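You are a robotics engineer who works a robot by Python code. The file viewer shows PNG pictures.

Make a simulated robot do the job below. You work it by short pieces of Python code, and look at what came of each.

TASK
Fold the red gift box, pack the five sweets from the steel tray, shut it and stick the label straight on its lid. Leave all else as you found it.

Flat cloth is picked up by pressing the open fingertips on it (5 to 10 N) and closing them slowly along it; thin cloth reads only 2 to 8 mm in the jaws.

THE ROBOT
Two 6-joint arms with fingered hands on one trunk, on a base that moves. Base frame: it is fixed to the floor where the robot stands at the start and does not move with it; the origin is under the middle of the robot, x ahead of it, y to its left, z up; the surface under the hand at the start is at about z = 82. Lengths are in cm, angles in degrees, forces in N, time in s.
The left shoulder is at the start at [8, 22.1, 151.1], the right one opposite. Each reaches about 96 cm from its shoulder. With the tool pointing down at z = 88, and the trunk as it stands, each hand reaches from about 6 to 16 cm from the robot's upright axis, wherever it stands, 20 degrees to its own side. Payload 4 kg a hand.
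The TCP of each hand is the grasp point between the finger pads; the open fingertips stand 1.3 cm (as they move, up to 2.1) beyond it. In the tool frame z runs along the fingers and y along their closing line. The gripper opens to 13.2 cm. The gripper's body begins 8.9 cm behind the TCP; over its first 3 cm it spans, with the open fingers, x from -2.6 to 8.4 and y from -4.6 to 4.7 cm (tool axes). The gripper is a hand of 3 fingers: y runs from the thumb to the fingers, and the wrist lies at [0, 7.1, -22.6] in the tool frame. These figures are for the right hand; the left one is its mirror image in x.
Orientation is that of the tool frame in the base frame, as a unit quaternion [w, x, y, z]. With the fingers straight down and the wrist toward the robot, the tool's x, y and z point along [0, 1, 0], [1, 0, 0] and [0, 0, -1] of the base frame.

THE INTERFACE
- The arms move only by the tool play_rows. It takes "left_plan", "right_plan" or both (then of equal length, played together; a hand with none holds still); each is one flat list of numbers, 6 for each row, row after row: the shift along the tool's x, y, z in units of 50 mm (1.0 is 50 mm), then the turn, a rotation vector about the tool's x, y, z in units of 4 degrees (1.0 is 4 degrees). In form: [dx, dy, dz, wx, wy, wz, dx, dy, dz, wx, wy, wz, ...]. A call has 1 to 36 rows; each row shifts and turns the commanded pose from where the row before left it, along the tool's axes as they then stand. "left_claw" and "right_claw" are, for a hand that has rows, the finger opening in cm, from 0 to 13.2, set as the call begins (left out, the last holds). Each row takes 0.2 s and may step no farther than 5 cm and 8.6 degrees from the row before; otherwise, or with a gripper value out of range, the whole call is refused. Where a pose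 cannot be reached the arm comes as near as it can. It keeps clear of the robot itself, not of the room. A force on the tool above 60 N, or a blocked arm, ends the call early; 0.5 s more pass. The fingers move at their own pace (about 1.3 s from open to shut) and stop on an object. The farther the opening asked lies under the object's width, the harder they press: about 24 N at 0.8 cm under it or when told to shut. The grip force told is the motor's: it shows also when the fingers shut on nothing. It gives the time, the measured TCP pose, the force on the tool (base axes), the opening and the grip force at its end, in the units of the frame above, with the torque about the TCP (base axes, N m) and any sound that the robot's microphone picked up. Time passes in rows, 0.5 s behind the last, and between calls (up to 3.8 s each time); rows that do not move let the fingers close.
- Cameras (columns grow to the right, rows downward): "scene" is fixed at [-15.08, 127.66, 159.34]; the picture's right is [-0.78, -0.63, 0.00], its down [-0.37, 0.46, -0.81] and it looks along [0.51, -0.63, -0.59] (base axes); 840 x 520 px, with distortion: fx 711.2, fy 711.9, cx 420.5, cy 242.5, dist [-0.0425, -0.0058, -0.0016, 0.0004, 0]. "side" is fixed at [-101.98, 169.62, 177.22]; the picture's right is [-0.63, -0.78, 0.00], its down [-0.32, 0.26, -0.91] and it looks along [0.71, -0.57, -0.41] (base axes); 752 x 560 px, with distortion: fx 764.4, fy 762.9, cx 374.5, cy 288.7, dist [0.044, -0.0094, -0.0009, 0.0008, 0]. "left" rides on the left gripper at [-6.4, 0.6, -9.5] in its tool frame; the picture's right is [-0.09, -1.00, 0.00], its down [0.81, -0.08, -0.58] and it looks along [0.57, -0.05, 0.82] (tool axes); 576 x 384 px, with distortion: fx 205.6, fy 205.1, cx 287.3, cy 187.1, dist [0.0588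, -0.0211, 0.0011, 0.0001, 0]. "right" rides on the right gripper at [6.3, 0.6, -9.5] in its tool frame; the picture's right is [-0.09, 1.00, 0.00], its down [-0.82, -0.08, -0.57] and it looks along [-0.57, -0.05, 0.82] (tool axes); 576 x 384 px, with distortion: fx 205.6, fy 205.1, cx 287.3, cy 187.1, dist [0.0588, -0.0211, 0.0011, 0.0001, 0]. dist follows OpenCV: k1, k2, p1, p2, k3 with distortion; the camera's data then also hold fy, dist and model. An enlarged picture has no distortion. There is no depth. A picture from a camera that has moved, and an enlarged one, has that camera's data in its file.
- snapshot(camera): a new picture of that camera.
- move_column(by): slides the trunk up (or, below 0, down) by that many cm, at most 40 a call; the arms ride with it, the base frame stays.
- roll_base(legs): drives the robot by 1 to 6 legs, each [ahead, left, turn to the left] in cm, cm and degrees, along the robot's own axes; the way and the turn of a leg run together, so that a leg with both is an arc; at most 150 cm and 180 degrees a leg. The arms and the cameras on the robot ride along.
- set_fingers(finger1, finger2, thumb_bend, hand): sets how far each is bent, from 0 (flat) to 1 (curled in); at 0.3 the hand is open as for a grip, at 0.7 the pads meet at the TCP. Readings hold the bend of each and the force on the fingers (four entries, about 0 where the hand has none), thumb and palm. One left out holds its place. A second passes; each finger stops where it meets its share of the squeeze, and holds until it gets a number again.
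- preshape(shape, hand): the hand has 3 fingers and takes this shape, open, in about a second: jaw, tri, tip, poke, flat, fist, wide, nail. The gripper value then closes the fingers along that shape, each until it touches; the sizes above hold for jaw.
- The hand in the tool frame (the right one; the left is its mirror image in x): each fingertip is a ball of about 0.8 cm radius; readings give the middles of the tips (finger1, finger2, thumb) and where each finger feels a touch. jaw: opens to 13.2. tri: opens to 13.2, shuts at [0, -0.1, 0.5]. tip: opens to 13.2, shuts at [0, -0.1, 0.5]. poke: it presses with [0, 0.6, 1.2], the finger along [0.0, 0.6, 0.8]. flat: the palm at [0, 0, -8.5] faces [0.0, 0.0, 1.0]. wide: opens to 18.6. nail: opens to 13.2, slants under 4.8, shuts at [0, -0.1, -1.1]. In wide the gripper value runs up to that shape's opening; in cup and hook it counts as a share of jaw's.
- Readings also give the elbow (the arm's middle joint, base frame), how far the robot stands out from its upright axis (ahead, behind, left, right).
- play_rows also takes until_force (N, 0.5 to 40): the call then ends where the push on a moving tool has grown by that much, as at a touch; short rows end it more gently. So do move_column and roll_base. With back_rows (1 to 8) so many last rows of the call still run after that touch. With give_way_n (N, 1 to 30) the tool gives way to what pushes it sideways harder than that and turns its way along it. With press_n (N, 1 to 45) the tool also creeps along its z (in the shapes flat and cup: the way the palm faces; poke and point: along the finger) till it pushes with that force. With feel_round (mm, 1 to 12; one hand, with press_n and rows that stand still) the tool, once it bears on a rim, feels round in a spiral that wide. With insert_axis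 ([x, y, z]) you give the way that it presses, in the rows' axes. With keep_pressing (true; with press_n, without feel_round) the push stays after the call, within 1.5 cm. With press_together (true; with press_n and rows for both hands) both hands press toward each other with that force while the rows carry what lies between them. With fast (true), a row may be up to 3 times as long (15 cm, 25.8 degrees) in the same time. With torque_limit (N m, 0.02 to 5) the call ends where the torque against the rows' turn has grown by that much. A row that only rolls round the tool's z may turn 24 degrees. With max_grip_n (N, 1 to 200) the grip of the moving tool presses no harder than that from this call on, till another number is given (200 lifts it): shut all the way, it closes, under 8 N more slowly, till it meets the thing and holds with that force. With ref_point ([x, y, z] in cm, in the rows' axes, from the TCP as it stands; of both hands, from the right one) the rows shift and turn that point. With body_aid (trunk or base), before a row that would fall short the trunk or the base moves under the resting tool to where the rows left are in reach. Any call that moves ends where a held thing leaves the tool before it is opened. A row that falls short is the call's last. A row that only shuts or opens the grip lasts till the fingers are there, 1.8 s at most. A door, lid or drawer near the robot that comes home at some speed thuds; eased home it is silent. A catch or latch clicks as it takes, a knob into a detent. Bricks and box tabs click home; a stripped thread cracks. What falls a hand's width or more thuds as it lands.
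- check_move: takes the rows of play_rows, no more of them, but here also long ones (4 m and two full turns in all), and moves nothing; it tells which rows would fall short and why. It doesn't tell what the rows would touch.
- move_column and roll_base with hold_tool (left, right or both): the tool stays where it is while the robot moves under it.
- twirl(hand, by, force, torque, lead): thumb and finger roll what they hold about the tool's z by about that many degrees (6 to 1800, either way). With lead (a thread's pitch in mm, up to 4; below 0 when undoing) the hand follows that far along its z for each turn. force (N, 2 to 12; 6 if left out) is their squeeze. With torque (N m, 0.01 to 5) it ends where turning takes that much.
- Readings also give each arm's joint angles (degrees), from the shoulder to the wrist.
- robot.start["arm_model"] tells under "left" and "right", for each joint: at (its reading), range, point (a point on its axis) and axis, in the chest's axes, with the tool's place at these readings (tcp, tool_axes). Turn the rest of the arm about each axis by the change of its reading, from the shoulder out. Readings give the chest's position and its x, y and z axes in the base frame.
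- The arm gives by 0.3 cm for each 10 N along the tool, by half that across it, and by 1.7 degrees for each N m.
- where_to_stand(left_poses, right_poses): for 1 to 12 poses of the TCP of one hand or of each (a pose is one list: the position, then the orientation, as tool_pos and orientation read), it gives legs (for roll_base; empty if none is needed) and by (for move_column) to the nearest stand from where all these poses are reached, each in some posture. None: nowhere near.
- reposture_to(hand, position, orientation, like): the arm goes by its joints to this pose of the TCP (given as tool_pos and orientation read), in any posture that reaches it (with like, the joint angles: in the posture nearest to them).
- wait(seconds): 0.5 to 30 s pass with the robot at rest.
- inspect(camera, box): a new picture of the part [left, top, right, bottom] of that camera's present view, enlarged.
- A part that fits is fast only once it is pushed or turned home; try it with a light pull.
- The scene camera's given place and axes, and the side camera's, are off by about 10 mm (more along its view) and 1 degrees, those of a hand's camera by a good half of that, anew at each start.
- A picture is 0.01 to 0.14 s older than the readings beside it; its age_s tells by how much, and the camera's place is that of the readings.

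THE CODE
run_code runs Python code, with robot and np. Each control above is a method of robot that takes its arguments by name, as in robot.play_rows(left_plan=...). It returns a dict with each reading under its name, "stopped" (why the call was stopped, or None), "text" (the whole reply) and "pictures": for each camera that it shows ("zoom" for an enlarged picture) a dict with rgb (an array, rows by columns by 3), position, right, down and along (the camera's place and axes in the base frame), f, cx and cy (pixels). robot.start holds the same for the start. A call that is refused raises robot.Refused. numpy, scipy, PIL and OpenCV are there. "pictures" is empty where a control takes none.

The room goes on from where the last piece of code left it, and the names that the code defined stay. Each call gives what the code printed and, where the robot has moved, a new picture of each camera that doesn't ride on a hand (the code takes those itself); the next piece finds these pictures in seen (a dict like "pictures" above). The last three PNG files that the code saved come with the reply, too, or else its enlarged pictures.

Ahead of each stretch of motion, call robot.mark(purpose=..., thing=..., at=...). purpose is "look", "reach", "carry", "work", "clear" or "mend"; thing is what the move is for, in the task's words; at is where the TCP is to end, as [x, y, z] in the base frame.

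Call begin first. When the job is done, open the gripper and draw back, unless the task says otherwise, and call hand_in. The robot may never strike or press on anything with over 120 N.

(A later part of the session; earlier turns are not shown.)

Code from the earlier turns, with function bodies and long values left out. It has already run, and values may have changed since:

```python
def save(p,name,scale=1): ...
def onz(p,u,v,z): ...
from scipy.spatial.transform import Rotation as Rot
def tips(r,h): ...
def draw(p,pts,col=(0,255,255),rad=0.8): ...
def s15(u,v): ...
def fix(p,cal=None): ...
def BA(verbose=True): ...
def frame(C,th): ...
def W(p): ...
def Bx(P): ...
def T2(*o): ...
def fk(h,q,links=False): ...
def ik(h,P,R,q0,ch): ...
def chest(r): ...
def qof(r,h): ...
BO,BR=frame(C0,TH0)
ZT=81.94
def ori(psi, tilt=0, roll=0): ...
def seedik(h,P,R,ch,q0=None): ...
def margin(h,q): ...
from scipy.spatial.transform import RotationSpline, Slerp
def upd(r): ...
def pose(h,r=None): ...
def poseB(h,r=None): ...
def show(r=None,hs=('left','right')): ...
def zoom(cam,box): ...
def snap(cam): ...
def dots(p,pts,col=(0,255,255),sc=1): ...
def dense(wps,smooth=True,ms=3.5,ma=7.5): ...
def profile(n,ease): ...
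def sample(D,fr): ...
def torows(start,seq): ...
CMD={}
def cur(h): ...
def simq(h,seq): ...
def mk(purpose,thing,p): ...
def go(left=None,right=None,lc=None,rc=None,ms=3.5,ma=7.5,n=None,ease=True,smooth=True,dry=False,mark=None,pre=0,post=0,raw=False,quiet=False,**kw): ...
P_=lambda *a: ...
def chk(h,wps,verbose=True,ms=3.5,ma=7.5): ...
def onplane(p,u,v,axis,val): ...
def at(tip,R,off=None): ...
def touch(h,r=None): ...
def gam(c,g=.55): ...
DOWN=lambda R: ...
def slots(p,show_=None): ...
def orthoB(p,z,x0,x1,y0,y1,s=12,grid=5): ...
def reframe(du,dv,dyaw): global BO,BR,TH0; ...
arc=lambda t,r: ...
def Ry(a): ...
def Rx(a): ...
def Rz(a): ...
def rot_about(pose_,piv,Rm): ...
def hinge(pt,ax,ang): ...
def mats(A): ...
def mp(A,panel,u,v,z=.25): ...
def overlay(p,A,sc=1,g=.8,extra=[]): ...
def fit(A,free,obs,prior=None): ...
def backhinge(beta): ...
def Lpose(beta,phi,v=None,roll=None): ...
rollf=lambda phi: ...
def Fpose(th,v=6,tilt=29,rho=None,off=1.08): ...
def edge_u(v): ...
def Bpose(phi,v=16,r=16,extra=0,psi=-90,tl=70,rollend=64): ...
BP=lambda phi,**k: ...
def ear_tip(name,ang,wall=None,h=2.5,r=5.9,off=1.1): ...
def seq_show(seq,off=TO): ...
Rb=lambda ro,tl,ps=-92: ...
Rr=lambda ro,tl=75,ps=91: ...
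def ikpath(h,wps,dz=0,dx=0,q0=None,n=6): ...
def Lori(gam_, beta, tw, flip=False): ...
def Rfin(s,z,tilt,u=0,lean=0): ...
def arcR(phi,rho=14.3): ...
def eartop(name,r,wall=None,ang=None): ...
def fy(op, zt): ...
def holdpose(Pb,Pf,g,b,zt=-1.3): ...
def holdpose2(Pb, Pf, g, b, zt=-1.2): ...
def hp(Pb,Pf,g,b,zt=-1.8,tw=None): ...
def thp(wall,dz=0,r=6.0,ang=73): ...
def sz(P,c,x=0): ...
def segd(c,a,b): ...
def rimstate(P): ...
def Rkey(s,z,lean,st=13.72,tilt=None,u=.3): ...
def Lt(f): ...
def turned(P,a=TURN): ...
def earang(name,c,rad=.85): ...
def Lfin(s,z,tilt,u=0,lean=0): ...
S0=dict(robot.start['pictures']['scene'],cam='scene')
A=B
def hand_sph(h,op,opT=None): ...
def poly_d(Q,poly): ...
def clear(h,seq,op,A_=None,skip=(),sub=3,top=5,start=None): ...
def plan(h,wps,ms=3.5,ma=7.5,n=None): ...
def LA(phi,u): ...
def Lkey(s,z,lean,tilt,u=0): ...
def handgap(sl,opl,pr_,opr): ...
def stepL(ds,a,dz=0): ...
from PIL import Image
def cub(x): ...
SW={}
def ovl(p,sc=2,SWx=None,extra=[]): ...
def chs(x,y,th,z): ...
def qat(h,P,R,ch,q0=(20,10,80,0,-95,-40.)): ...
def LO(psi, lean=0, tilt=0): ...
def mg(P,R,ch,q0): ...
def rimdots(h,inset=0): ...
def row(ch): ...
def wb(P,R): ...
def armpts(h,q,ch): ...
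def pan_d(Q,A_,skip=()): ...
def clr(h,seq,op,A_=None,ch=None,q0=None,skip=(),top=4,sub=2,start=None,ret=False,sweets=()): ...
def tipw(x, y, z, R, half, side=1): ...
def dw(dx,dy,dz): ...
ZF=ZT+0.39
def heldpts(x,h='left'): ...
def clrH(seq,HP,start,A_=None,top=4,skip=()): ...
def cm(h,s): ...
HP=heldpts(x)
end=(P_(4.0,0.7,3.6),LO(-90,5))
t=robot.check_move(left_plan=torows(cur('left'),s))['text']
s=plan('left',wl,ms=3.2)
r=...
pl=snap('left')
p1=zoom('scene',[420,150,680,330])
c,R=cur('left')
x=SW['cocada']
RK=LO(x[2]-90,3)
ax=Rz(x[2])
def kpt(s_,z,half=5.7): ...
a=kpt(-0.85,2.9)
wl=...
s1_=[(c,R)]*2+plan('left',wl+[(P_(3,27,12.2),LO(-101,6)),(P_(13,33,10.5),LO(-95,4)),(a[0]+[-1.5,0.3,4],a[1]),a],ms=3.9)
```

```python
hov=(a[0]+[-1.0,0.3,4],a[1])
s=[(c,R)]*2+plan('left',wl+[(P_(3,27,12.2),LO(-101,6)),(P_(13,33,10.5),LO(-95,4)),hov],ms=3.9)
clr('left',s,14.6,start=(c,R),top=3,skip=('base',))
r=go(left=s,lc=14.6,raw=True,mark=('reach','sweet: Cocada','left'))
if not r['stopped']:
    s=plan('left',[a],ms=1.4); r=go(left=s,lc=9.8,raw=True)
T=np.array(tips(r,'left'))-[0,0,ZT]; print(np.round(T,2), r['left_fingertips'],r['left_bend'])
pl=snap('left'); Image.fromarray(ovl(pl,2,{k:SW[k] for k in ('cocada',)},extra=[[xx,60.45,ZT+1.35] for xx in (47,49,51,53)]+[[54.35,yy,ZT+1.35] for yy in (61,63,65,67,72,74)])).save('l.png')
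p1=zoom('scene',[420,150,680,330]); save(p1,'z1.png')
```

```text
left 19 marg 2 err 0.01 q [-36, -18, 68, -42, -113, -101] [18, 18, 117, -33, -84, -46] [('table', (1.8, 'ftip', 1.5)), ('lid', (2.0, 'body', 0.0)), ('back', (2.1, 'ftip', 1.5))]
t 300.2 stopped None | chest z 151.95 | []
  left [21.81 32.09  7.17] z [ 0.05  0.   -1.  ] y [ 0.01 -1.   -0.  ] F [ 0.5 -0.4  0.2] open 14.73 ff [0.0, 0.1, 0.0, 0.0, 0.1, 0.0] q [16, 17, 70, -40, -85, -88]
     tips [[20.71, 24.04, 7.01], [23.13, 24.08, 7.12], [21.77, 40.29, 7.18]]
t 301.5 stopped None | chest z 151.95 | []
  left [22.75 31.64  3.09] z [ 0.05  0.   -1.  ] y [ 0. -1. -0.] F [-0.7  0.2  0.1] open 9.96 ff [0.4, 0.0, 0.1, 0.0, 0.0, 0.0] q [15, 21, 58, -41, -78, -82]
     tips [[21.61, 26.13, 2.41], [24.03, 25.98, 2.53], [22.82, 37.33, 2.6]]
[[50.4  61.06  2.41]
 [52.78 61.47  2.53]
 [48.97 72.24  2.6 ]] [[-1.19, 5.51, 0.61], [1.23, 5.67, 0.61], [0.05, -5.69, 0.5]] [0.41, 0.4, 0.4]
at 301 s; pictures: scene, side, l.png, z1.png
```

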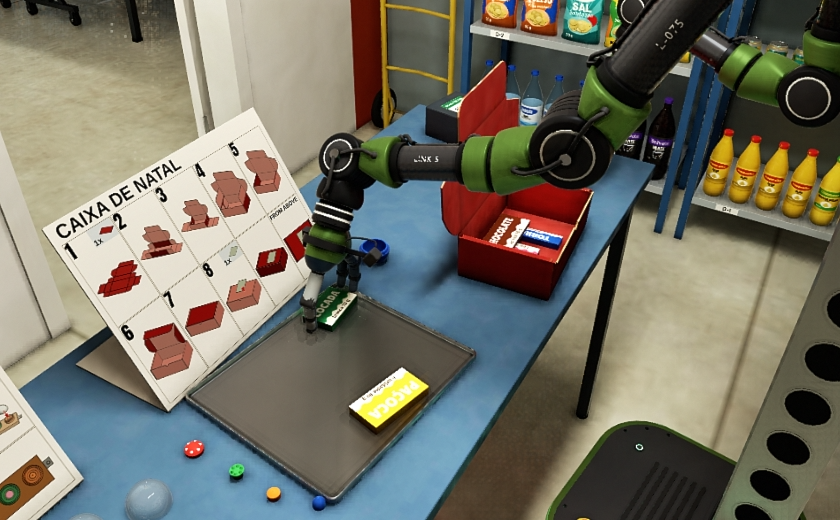

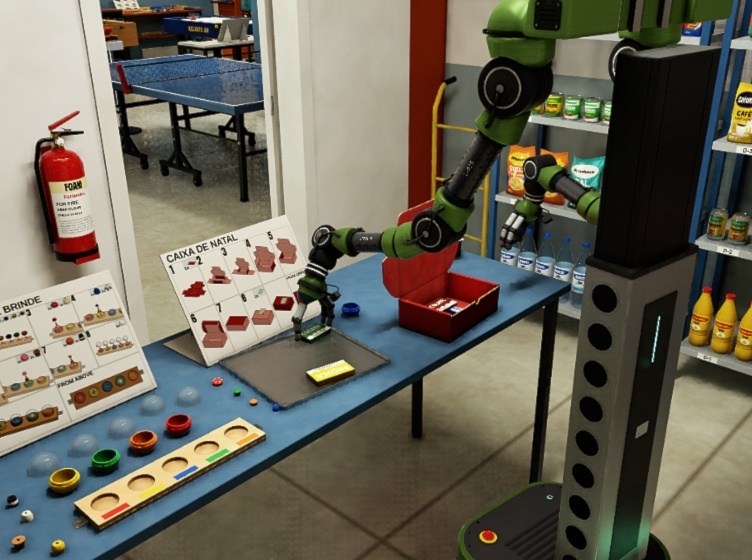

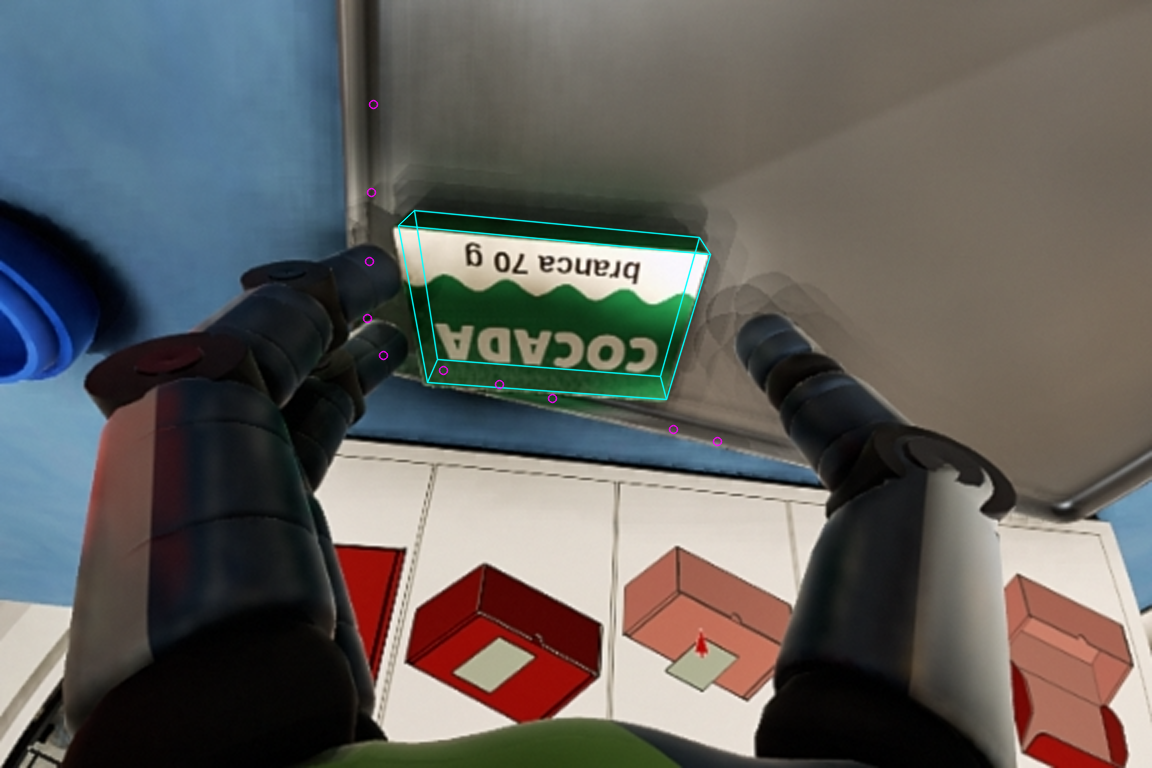

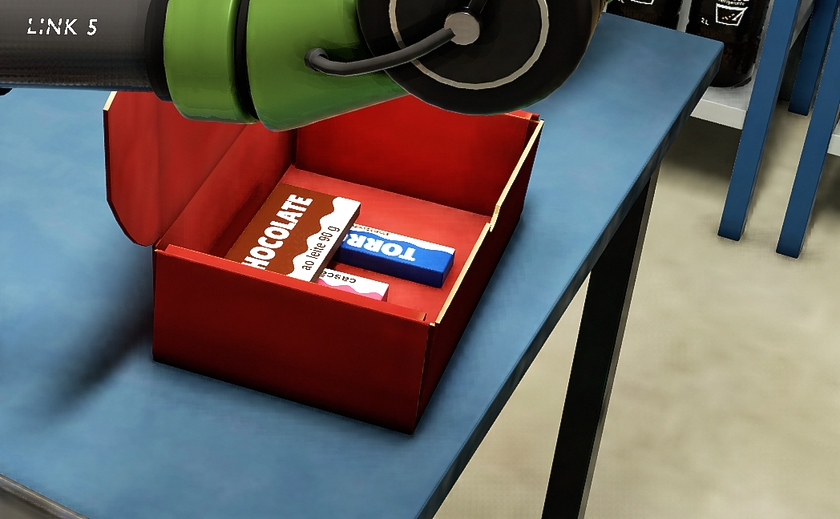

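```python
c,R=cur('left'); d=BR.T@(ax@np.array([0,1.,0]))
s=[(c+d*ss+[0,0,z],R) for ss,z in ((-0.25,-0.08),(-0.28,-0.33),(0.1,-0.4),(0.5,-0.45),(0.4,-0.75),(0.38,-1.0),(0.38,-1.2))]
r=go(left=s,raw=True,until_force=4)
T=np.array(tips(r,'left'))-[0,0,ZT]; print(np.round(T,2), r.get('left_touch'))
if T[:,2].min()<1.65:
    c,R=cur('left')
    r=go(left=[(c,R)]*3,lc=0,raw=True,max_grip_n=10)
    print(np.round(np.array(tips(r,'left'))-[0,0,ZT],2), r['left_fingertips'], r.get('left_touch'), r['left_finger_force'])
pl=snap('left'); Image.fromarray(ovl(pl,2,{k:SW[k] for k in ('cocada',)})).save('l.png')
```

```text
t 303.3 stopped None | chest z 151.95 | []
  left [22.84 32.01  2.2 ] z [ 0.05  0.   -1.  ] y [ 0. -1. -0.] F [-0.1  0.8 -0.1] open 9.77 ff [0.1, 0.1, 0.0, 0.1, 0.0, 0.0] q [16, 22, 55, -41, -76, -80]
     tips [[21.72, 26.37, 1.6], [24.06, 26.35, 1.75], [22.86, 37.85, 1.74]]
[[50.45 61.32  1.6 ]
 [52.73 61.84  1.75]
 [48.89 72.76  1.74]] None
t 304.9 stopped None | chest z 151.95 | []
  left [22.83 32.    2.17] z [ 0.05  0.   -1.  ] y [ 0. -1. -0.] F [ 0.2 -0.  -0.7] open 7.97 ff [5.1, 5.0, 0.1, 0.0, 10.1, 0.0] q [16, 22, 55, -41, -76, -80]
     tips [[21.67, 27.08, 1.55], [24.04, 27.06, 1.72], [22.88, 36.81, 1.76]]
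[[50.23 62.    1.55]
 [52.54 62.53  1.72]
 [49.15 71.74  1.76]] [[-1.2, 4.92, 0.55], [1.17, 4.95, 0.5], [0.04, -4.8, 0.42]] [[-1.07, 4.32, 0.48], [1.28, 4.42, 0.54], [-0.07, -4.19, 0.37]] 10.2
at 305 s; pictures: scene, side, l.png
```

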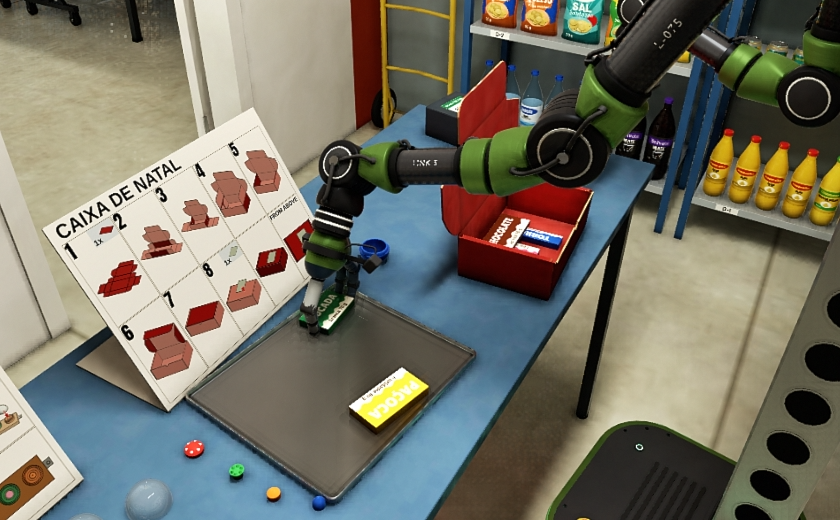

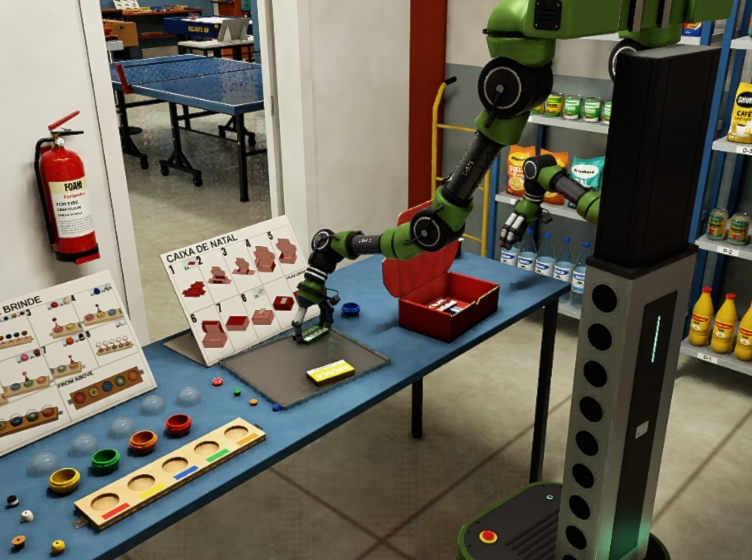

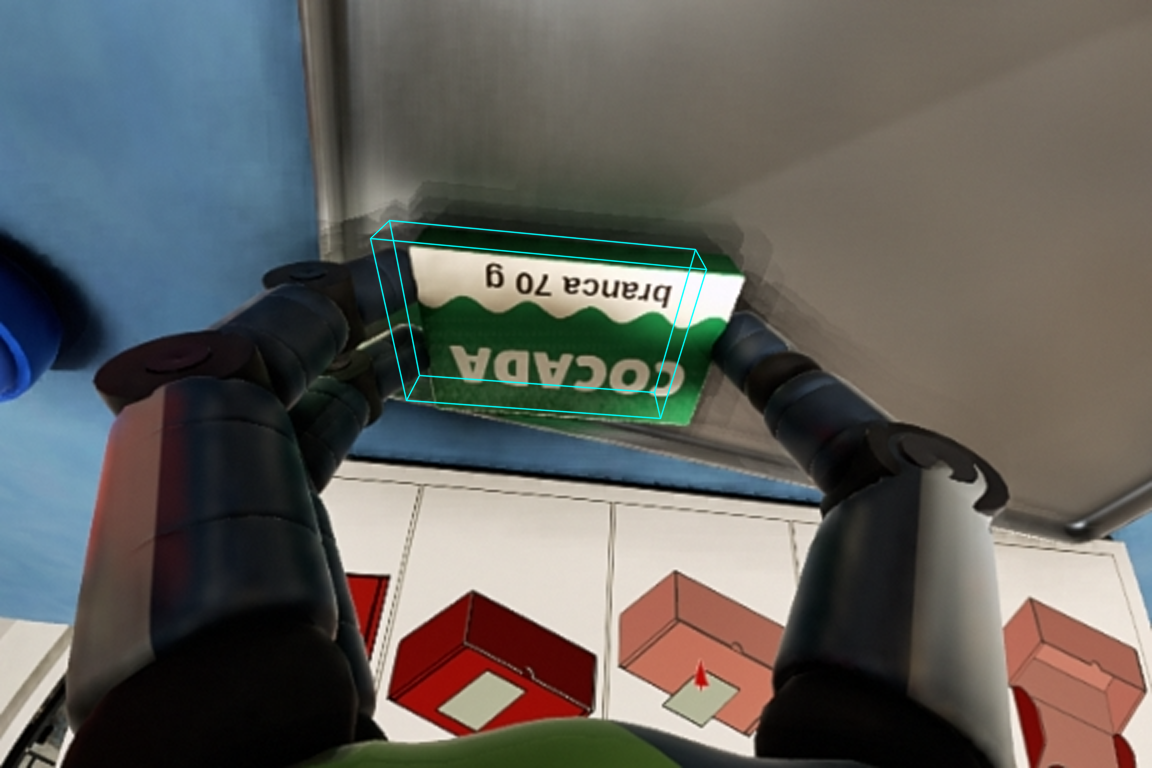

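```python
x=SW['cocada'].copy(); x[0]-=0.25; x[1]+=1.05; HP=heldpts(x); c,R=cur('left')
end=(P_(3.4,0.6,5.3),LO(-90,6))
wl=[(c+[-0.6,0.2,3],R),(P_(14,33,10.3),LO(-95,4)),(P_(3.5,27.5,13),LO(-101,6)),(P_(1.0,19,13.2),LO(-102,8)),(P_(0.8,7,13.2),LO(-100,14)),(P_(1.6,1.3,11),LO(-97,15)),(P_(2.9,0.6,7.2),LO(-92,9)),end]
s=plan('left',wl,ms=3.3); m,e,b,qs=clr('left',s,8.3,start=(c,R),top=5,ret=True); print(m,b); clrH(s,HP,(c,R),top=5)
t=robot.check_move(left_plan=torows(cur('left'),s))['text']; print(t[:60])
if t.startswith('every') and b[0][1][0]>1.0:
    r=go(left=s,raw=True,mark=('carry','sweet: Cocada','left'))
    if not r['stopped'] and r['left_opening']>7.3 and r['left_force'][2]<1.5:
        c,R=cur('left')
        r=go(left=[(c+[0,0,-z],R) for z in (0.25,0.5,0.7,0.9,1.05)],raw=True,until_force=2.0)
pl=snap('left'); Image.fromarray(np.asarray(overlay(pl,A,2))).save('l.png')
p1=zoom('scene',[420,150,680,330]); save(p1,'z1.png')
```

```text
2.254724736469086 [('table', (1.5, 'ftip', 0.0)), ('tuck', (2.5, 'wrist', 19.5)), ('lid', (2.6, 'body', 19.5)), ('back', (2.9, 'ftip', 19.5)), ('inL', (3.2, 'ftip', 11.5))]
held [('back', (1.4, 20.0)), ('lid', (2.4, 18.3)), ('outL', (2.6, 14.7)), ('inL', (2.6, 15.0)), ('base', (3.1, 20.0))]
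every row is in reach
left fingertips at the last pose, as n
t 310.1 stopped None | chest z 151.96 | []
  left [3.17 0.68 5.32] z [ 0.1  -0.   -0.99] y [ 0. -1.  0.] F [-0.1  0.5 -1.6] open 7.97 ff [5.0, 5.1, 0.1, 0.1, 10.1, 0.0] q [-32, 5, 82, -33, -112, -48]
     tips [[2.03, -4.24, 4.67], [4.38, -4.27, 4.96], [3.25, 5.48, 4.89]]
t 311.4 stopped stopped in row 4 (left hand): the force on the tool changed by as much as was asked; the commanded pose now lies on the row's line, as far along as the tool got | chest z 151.95 | []
  left [3.27 0.84 4.78] z [ 0.1  -0.   -0.99] y [ 0. -1.  0.] F [-0.3 -0.   0.6] open 7.96 ff [5.6, 5.2, 0.0, 0.0, 10.6, 0.0] q [-32, 5, 82, -33, -111, -48]
     tips [[2.13, -4.09, 4.12], [4.48, -4.11, 4.41], [3.35, 5.64, 4.36]]
at 311 s; pictures: scene, side, l.png, z1.png
```

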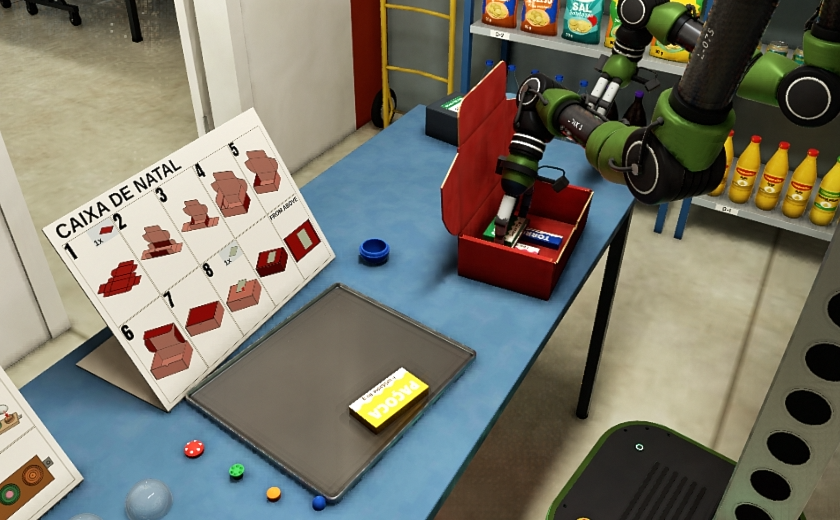

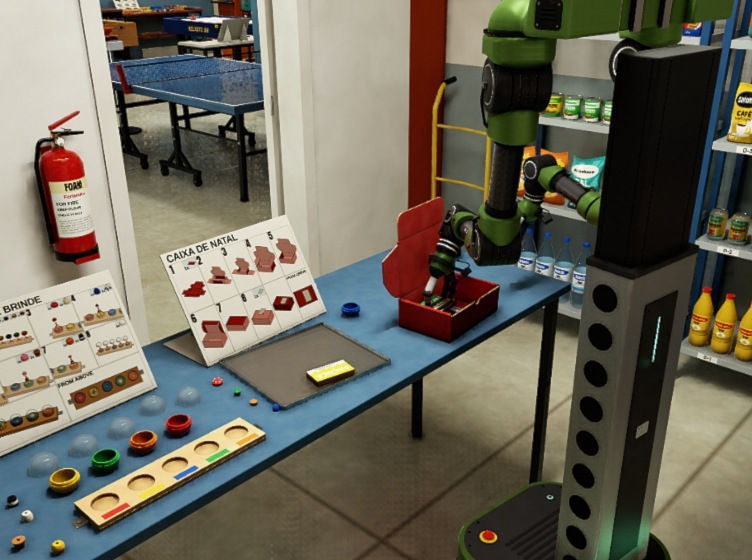

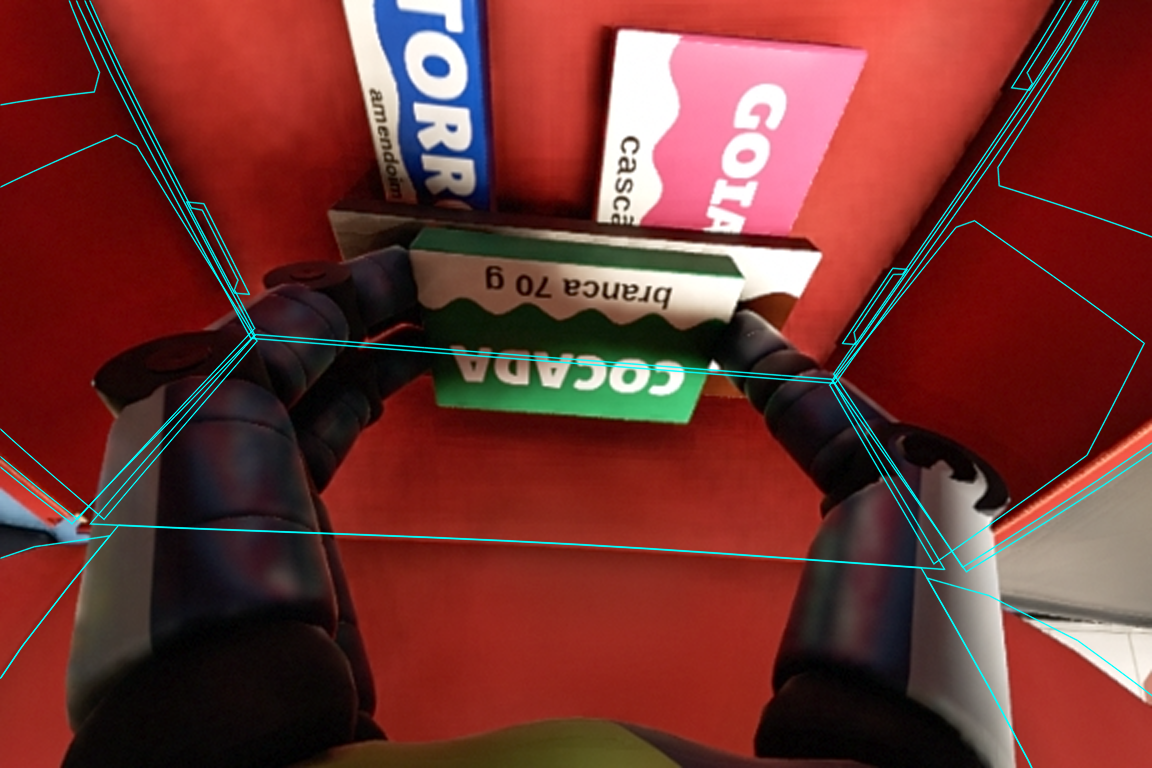

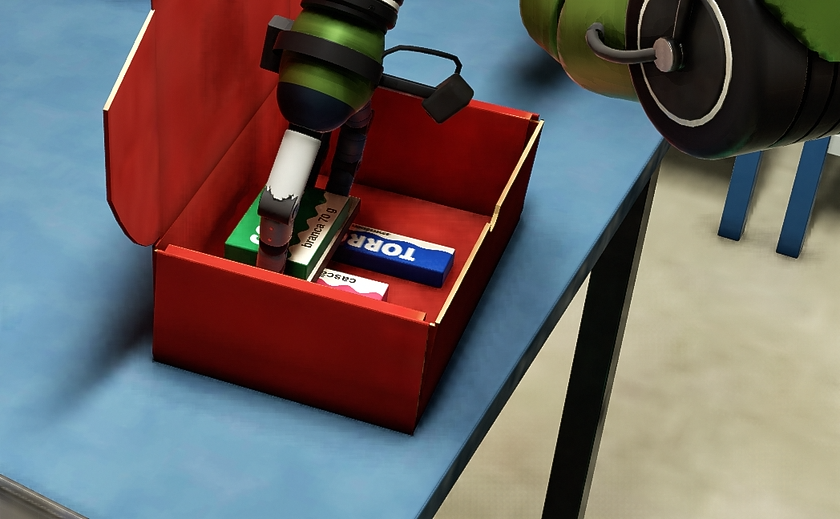

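```python
CMD.clear(); c,R=cur('left')
RD=LO(-89,6); a=tipw(35.6,61.5,2.4,RD,6.8)
wl=[(c+[-0.3,0,2.5],LO(-91,9)),(P_(1.6,1.3,10.8),LO(-96,15)),(P_(0.8,7,12.6),LO(-100,14)),(P_(1.0,20,12.5),LO(-102,8)),(P_(3,29,12),LO(-102,7)),(a[0]+[-1.2,-0.8,4],a[1]),a]
s=[(c,R)]*2+plan('left',wl,ms=3.9)
m,e,b,qs=clr('left',s,12,start=(c,R),top=6,skip=('base',),sweets=['pacoca'],ret=True); print(m,b)
t=robot.check_move(left_plan=torows(cur('left'),s))['text']; print(t[:60])
if t.startswith('every') and b[0][1][0]>0.9:
    r=go(left=s,lc=12,raw=True,mark=('mend','steel tray, back to its place','left'))
T=np.array(tips(r,'left'))-[0,0,ZT]; print(np.round(T,2), r['left_fingertips'],r['left_bend'])
pl=snap('left'); Image.fromarray(ovl(pl,2,{k:SW[k] for k in ('pacoca',)},extra=[[xx,59.9,ZT+1.35] for xx in (32,34,36,38)])).save('l.png')
p1=zoom('scene',[420,150,680,330]); save(p1,'z1.png')
```

```text
1.5691750333142807 [('pacoca', (1.1, 'ttip', 16.5)), ('table', (1.4, 'ftip', 16.5)), ('inL', (2.5, 'ttip', 5.0)), ('tuck', (2.6, 'wrist', 1.5)), ('outL', (2.6, 'ttip', 5.0)), ('lid', (2.7, 'body', 1.5))]
every row is in reach
left fingertips at the last pose, as n
t 316.3 stopped None | chest z 151.97 | []
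  left [ 8.84 36.4   3.09] z [ 0.11 -0.02 -0.99] y [-0.21 -0.98 -0.  ] F [-0.9  0.4 -0.5] open 11.97 ff [0.0, 0.1, 0.0, 0.1, 0.0, 0.0] q [25, -6, 91, -37, -66, -102]
     tips [[6.35, 30.05, 2.4], [8.6, 29.48, 2.78], [10.43, 43.1, 2.72]]
[[34.64 61.33  2.4 ]
 [36.96 61.29  2.78]
 [35.58 74.97  2.72]] [[-1.14, 6.74, 0.56], [1.21, 6.82, 0.44], [0.07, -6.88, 0.39]] [0.34, 0.33, 0.34]
at 316 s; pictures: scene, side, l.png, z1.png
```

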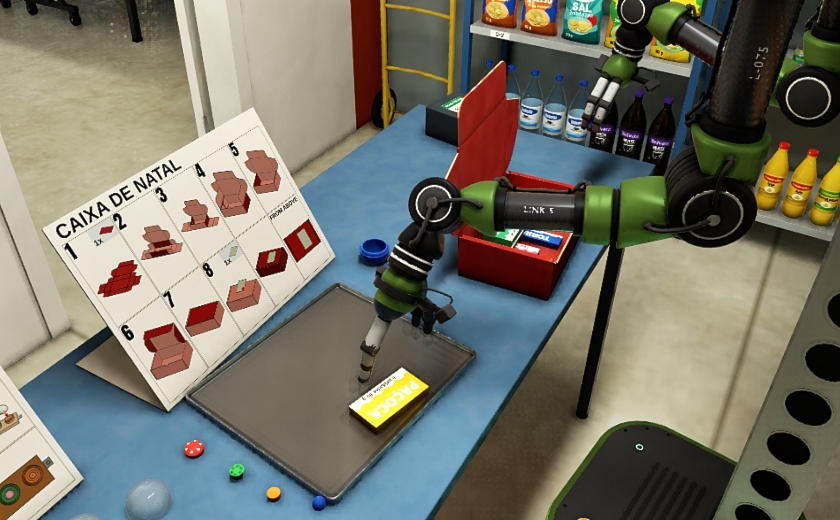

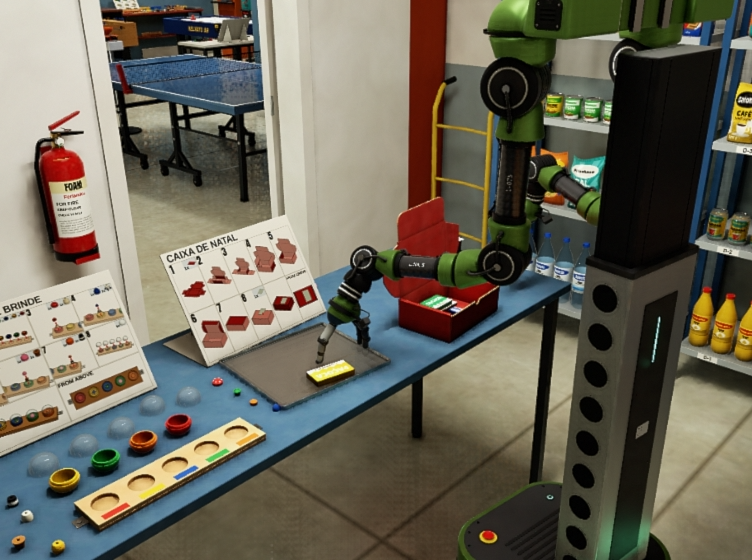

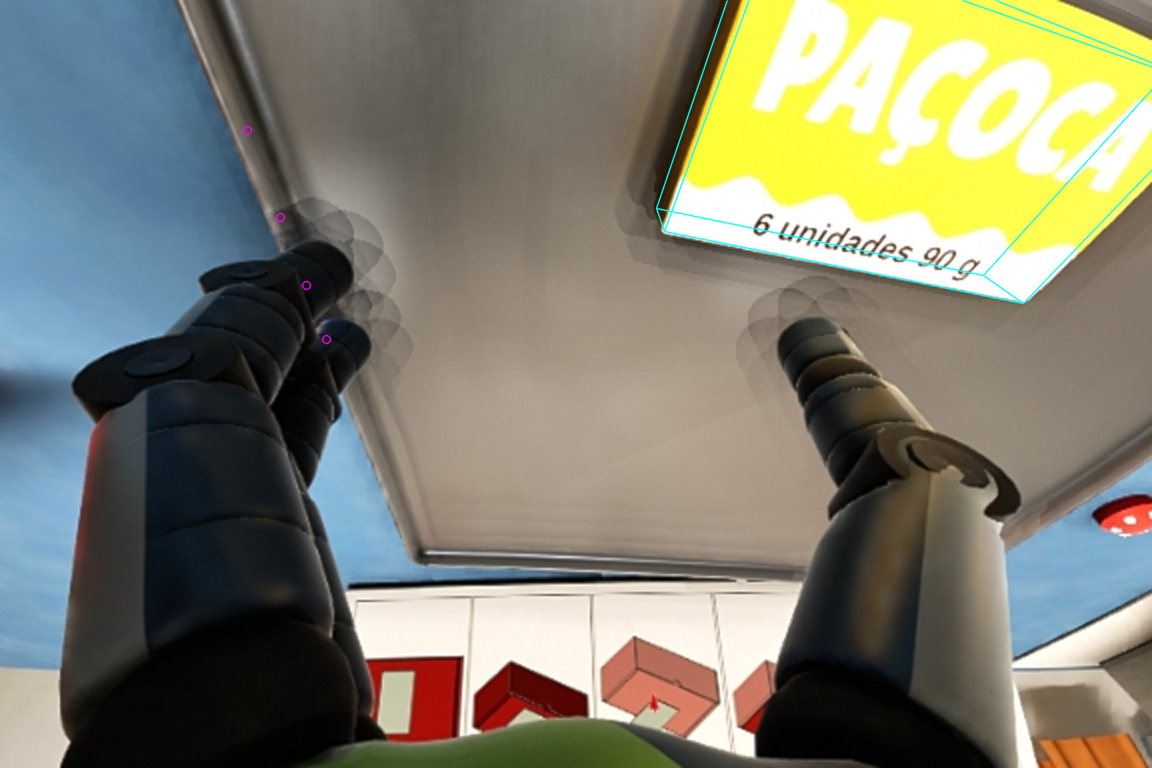

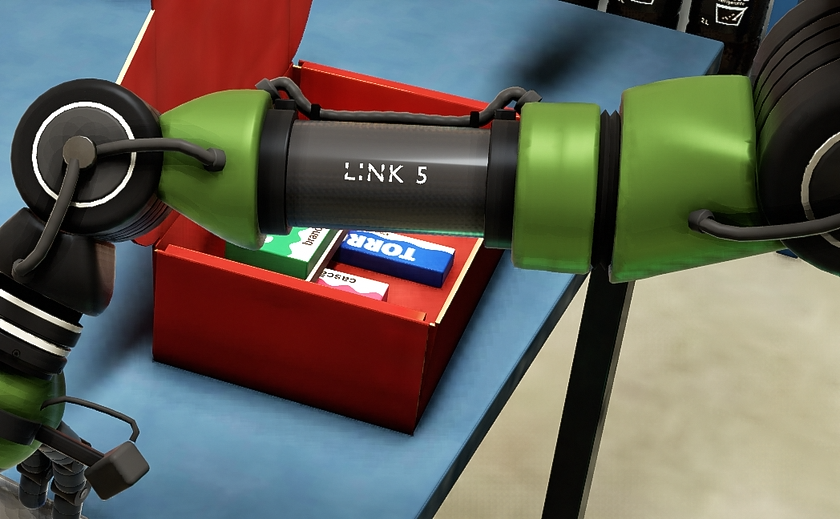

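```python
c,R=cur('left')
wl=[tipw(35.6,61.35,1.5,RD,6.8),tipw(35.7,60.7,1.45,RD,6.8),tipw(36.6,58.8,1.45,LO(-85.7,6),6.8),tipw(37.5,56.85,1.45,LO(-82.3,6),6.8)]
s=[wl[0],wl[1]]+[tipw(35.7+1.8*t,60.7-3.85*t,1.45,LO(-89+6.7*t,6),6.8) for t in (0.15,0.33,0.52,0.71,0.88,1.0)]
m,e,b,qs=clr('left',s,12,start=(c,R),top=4,ret=True); print(m,b)
r=go(left=s,raw=True,until_force=14)
T=np.array(tips(r,'left'))-[0,0,ZT]; print(np.round(T,2))
pl=snap('left'); save(pl,'l.png',2)
ps=snap('scene')
a_=ps['rgb'].astype(float); b_=(S0['rgb'] if isinstance(S0,dict) else S0).astype(float)
Image.fromarray(((a_+b_)/2).astype(np.uint8)[240:520,150:520]).resize((1480,1120),Image.LANCZOS).save('blend.png')
```

```text
17.555107899818744 [('table', (0.4, 'ftip', 1.5)), ('dustL', (1.9, 'wrist', 7.5)), ('lid', (7.9, 'wrist', 7.5)), ('tuck', (8.4, 'wrist', 7.5))]
t 319.3 stopped None | chest z 151.97 | []
  left [ 8.71 31.84  1.89] z [ 0.11 -0.01 -0.99] y [-0.1  -0.99 -0.  ] F [0.6 2.7 1.1] open 11.94 ff [2.3, 0.1, 0.0, 0.0, 0.0, 0.0] q [17, -6, 89, -40, -74, -88]
     tips [[6.94, 25.25, 1.2], [9.24, 24.93, 1.57], [9.53, 38.67, 1.52]]
[[36.33 56.8   1.2 ]
 [38.65 57.02  1.57]
 [35.74 70.46  1.52]]
at 319 s; pictures: scene, side, l.png, blend.png
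```

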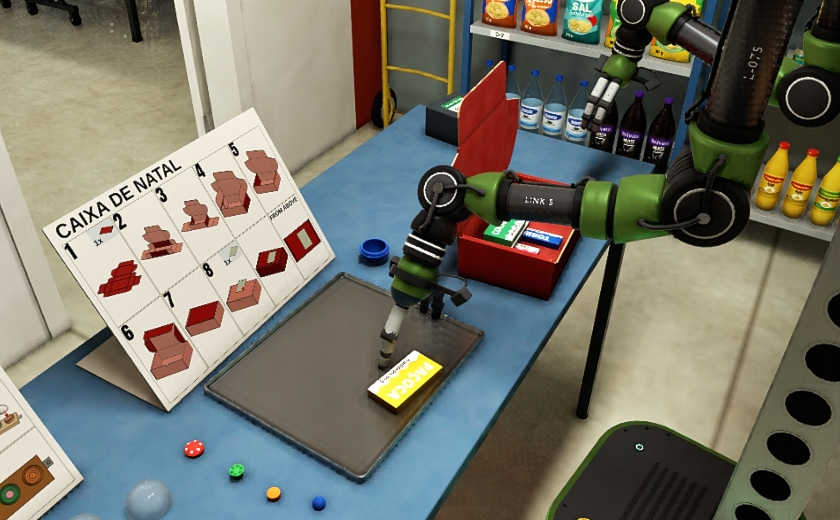

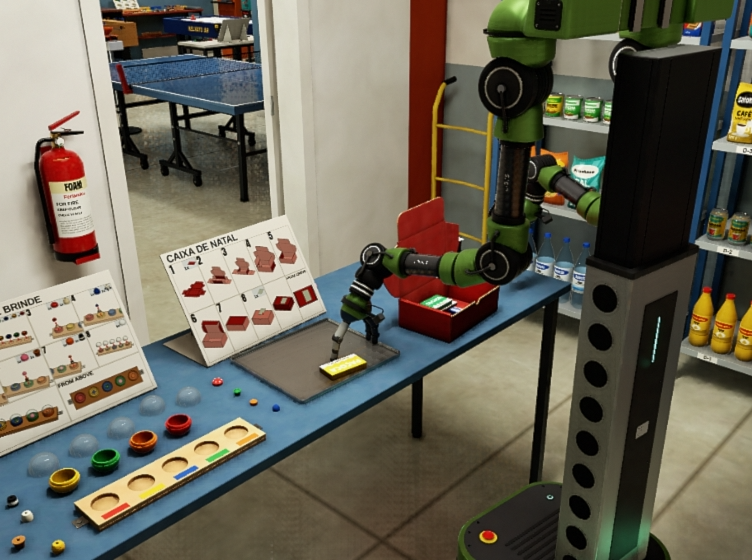

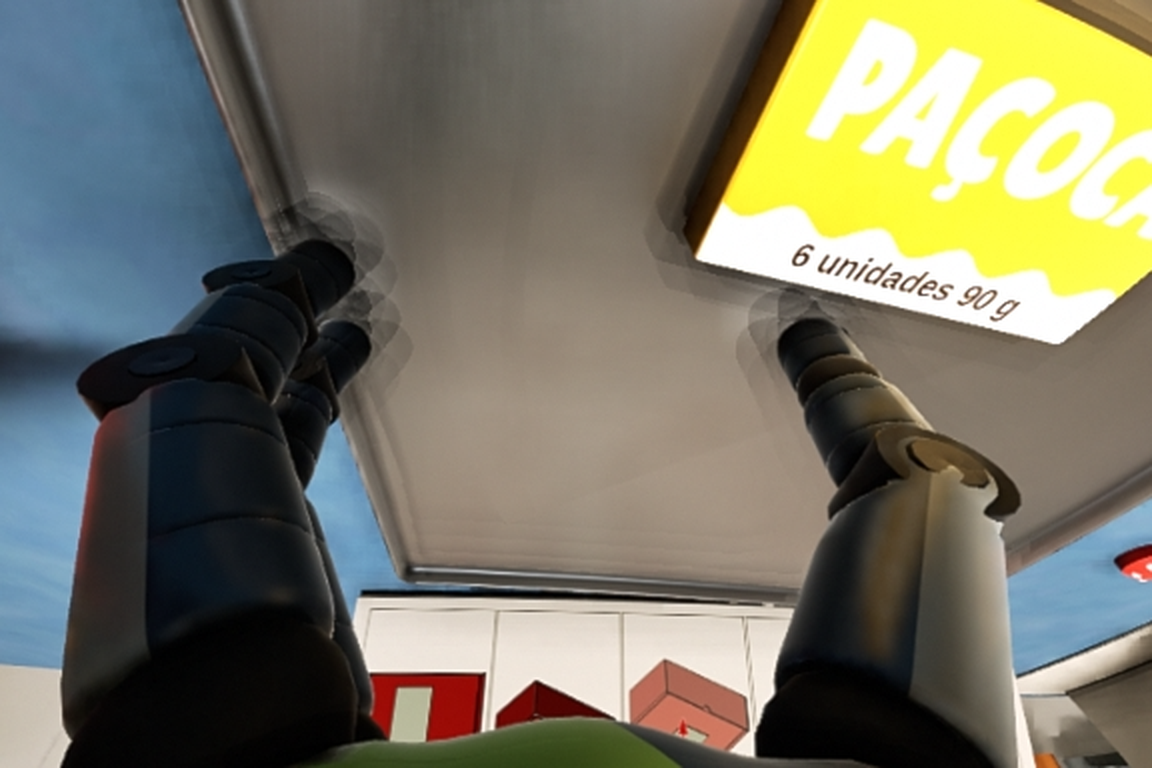

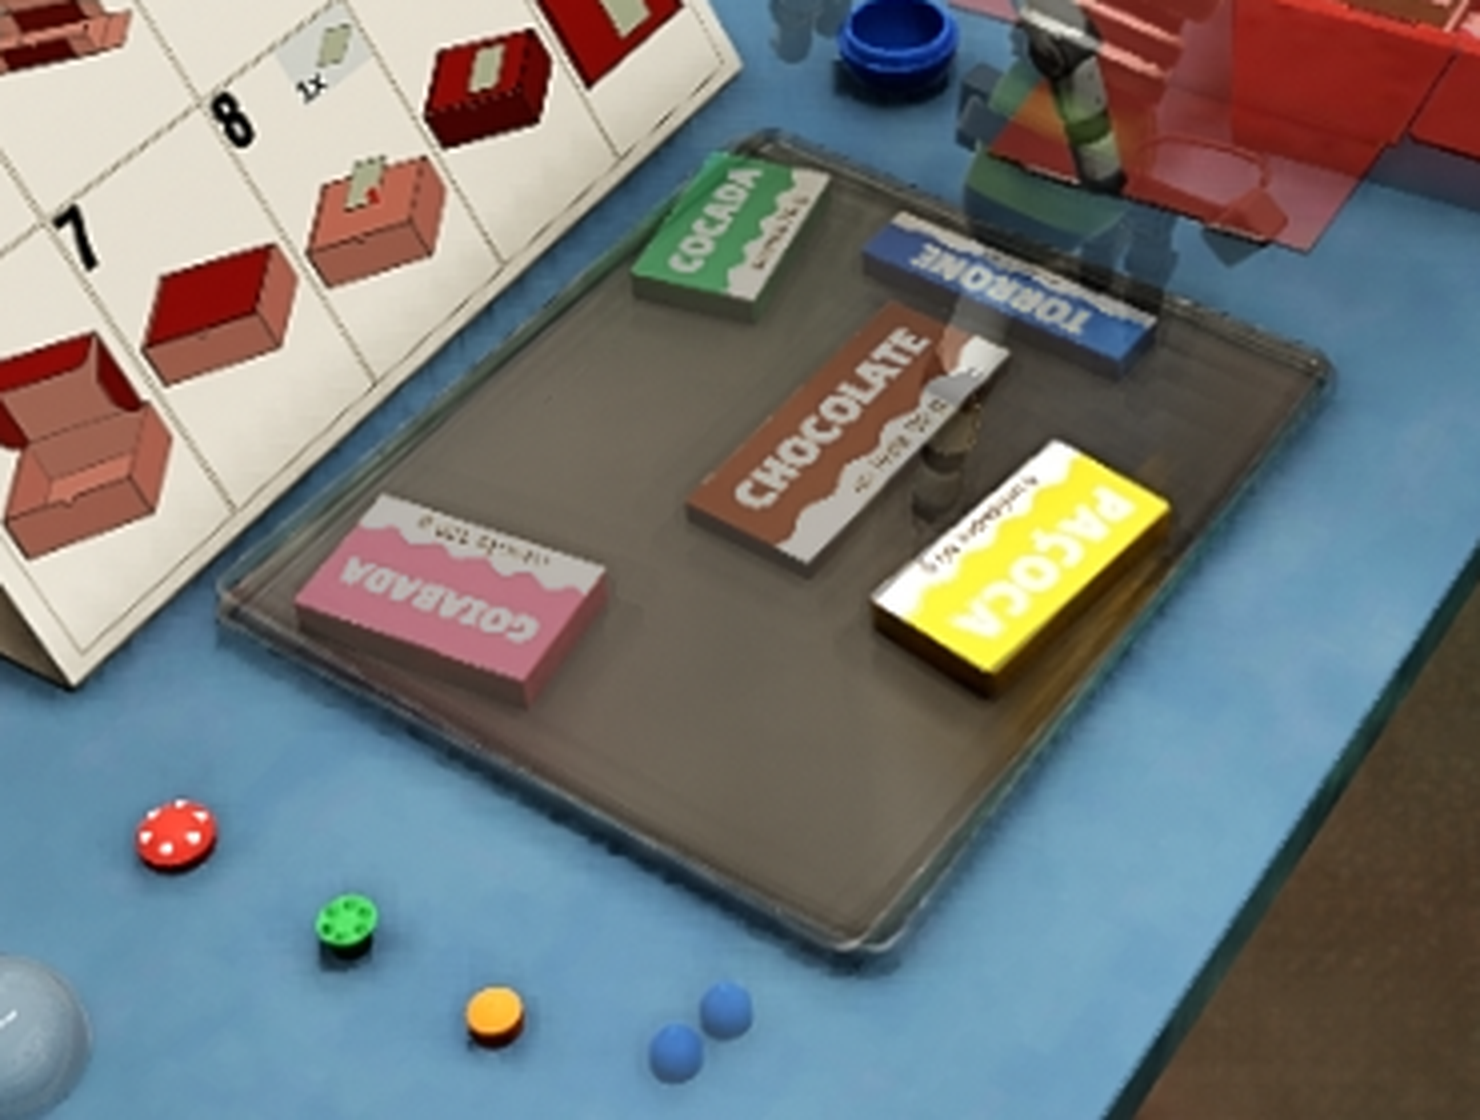

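```python
x=SW['pacoca'].copy()
p_br=onz(fix(pl),693/2,258/2,ZF+x[5]); p_bl=onz(fix(pl),1057/2,344/2,ZF+x[5]); print(p_br,p_bl,np.linalg.norm(p_bl-p_br))
e=(p_bl-p_br)[:2]; e/=np.linalg.norm(e); ang=np.degrees(np.arctan2(e[1],e[0]))-90
cc=p_br[:2]+e*x[4]/2+np.array([-e[1],e[0]])*x[3]/2
x[:3]=[cc[0],cc[1],ang]; print(x)
t2=zoom('scene',[340,330,470,430])
Image.fromarray(ovl(t2,1.5,{'p':x})).save('t2.png')
```

```text
[33.68844102 65.70126516 83.90757465] [33.91411411 76.28891927 83.90757465] 10.590058920771787
[31.09661793 70.97453399 -1.22105976  5.40721472 10.43367977  1.57757465]
at 319 s; pictures: t2.png
```

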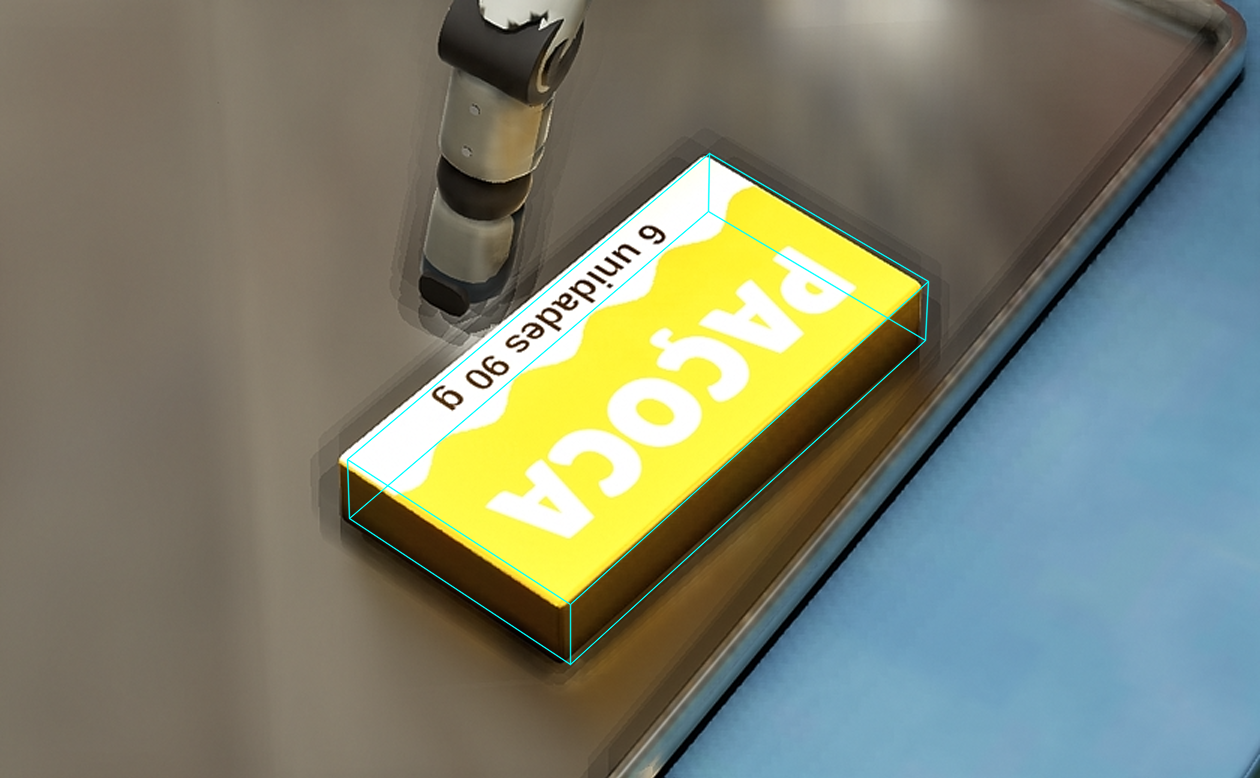

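```python
x[0]+=0.1; x[1]+=0.08; SW['pacoca']=x
c,R=cur('left'); RP=LO(x[2]-90,7)
a=wb([x[0]+0.1,x[1],ZT+2.2],RP)
wl=[(c+dw(0,0.6,2.0),R),(c*0.5+a[0]*0.5+[0,0,3.3],Slerp([0,1],Rot.from_matrix([R,a[1]]))(0.5).as_matrix()),(a[0]+[0,0,2.3],a[1]),a]
s=plan('left',wl,ms=1.7); m,e,b,qs=clr('left',s,12,start=(c,R),top=4,ret=True,sweets=['pacoca']); print(len(s),m,b)
r=go(left=s,raw=True,mark=('reach','sweet: Paçoca','left'))
T=np.array(tips(r,'left'))-[0,0,ZT]; print(np.round(T,2))
if not r['stopped'] and T[:,2].max()<2.0 and r['left_force'][2]<4:
    c,R=cur('left')
    r=go(left=[(c,R)]*3,lc=0,raw=True,max_grip_n=9)
    print(np.round(np.array(tips(r,'left'))-[0,0,ZT],2), r['left_fingertips'], r.get('left_touch'), r['left_finger_force'])
pl=snap('left'); Image.fromarray(ovl(pl,2,{k:SW[k] for k in ('pacoca',)})).save('l.png')
```

```text
10 13.107436637773985 [('table', (0.8, 'ftip', 9.5)), ('pacoca', (0.8, 'ftip', 9.5)), ('dustL', (2.1, 'wrist', 0.0)), ('lid', (7.9, 'wrist', 0.0))]
t 321.8 stopped None | chest z 151.97 | []
  left [ 5.5  40.47  2.34] z [ 0.12 -0.03 -0.99] y [-0.25 -0.97  0.  ] F [-0.7  0.1 -0.4] open 11.9 ff [0.0, 0.0, 0.0, 0.1, 0.1, 0.0] q [35, -10, 93, -34, -58, -111]
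     tips [[2.77, 34.22, 1.65], [4.99, 33.55, 2.06], [7.36, 47.1, 1.96]]
[[30.19 64.55  1.65]
 [32.5  64.42  2.06]
 [31.67 78.15  1.96]]
at 322 s; pictures: scene, side, l.png
```

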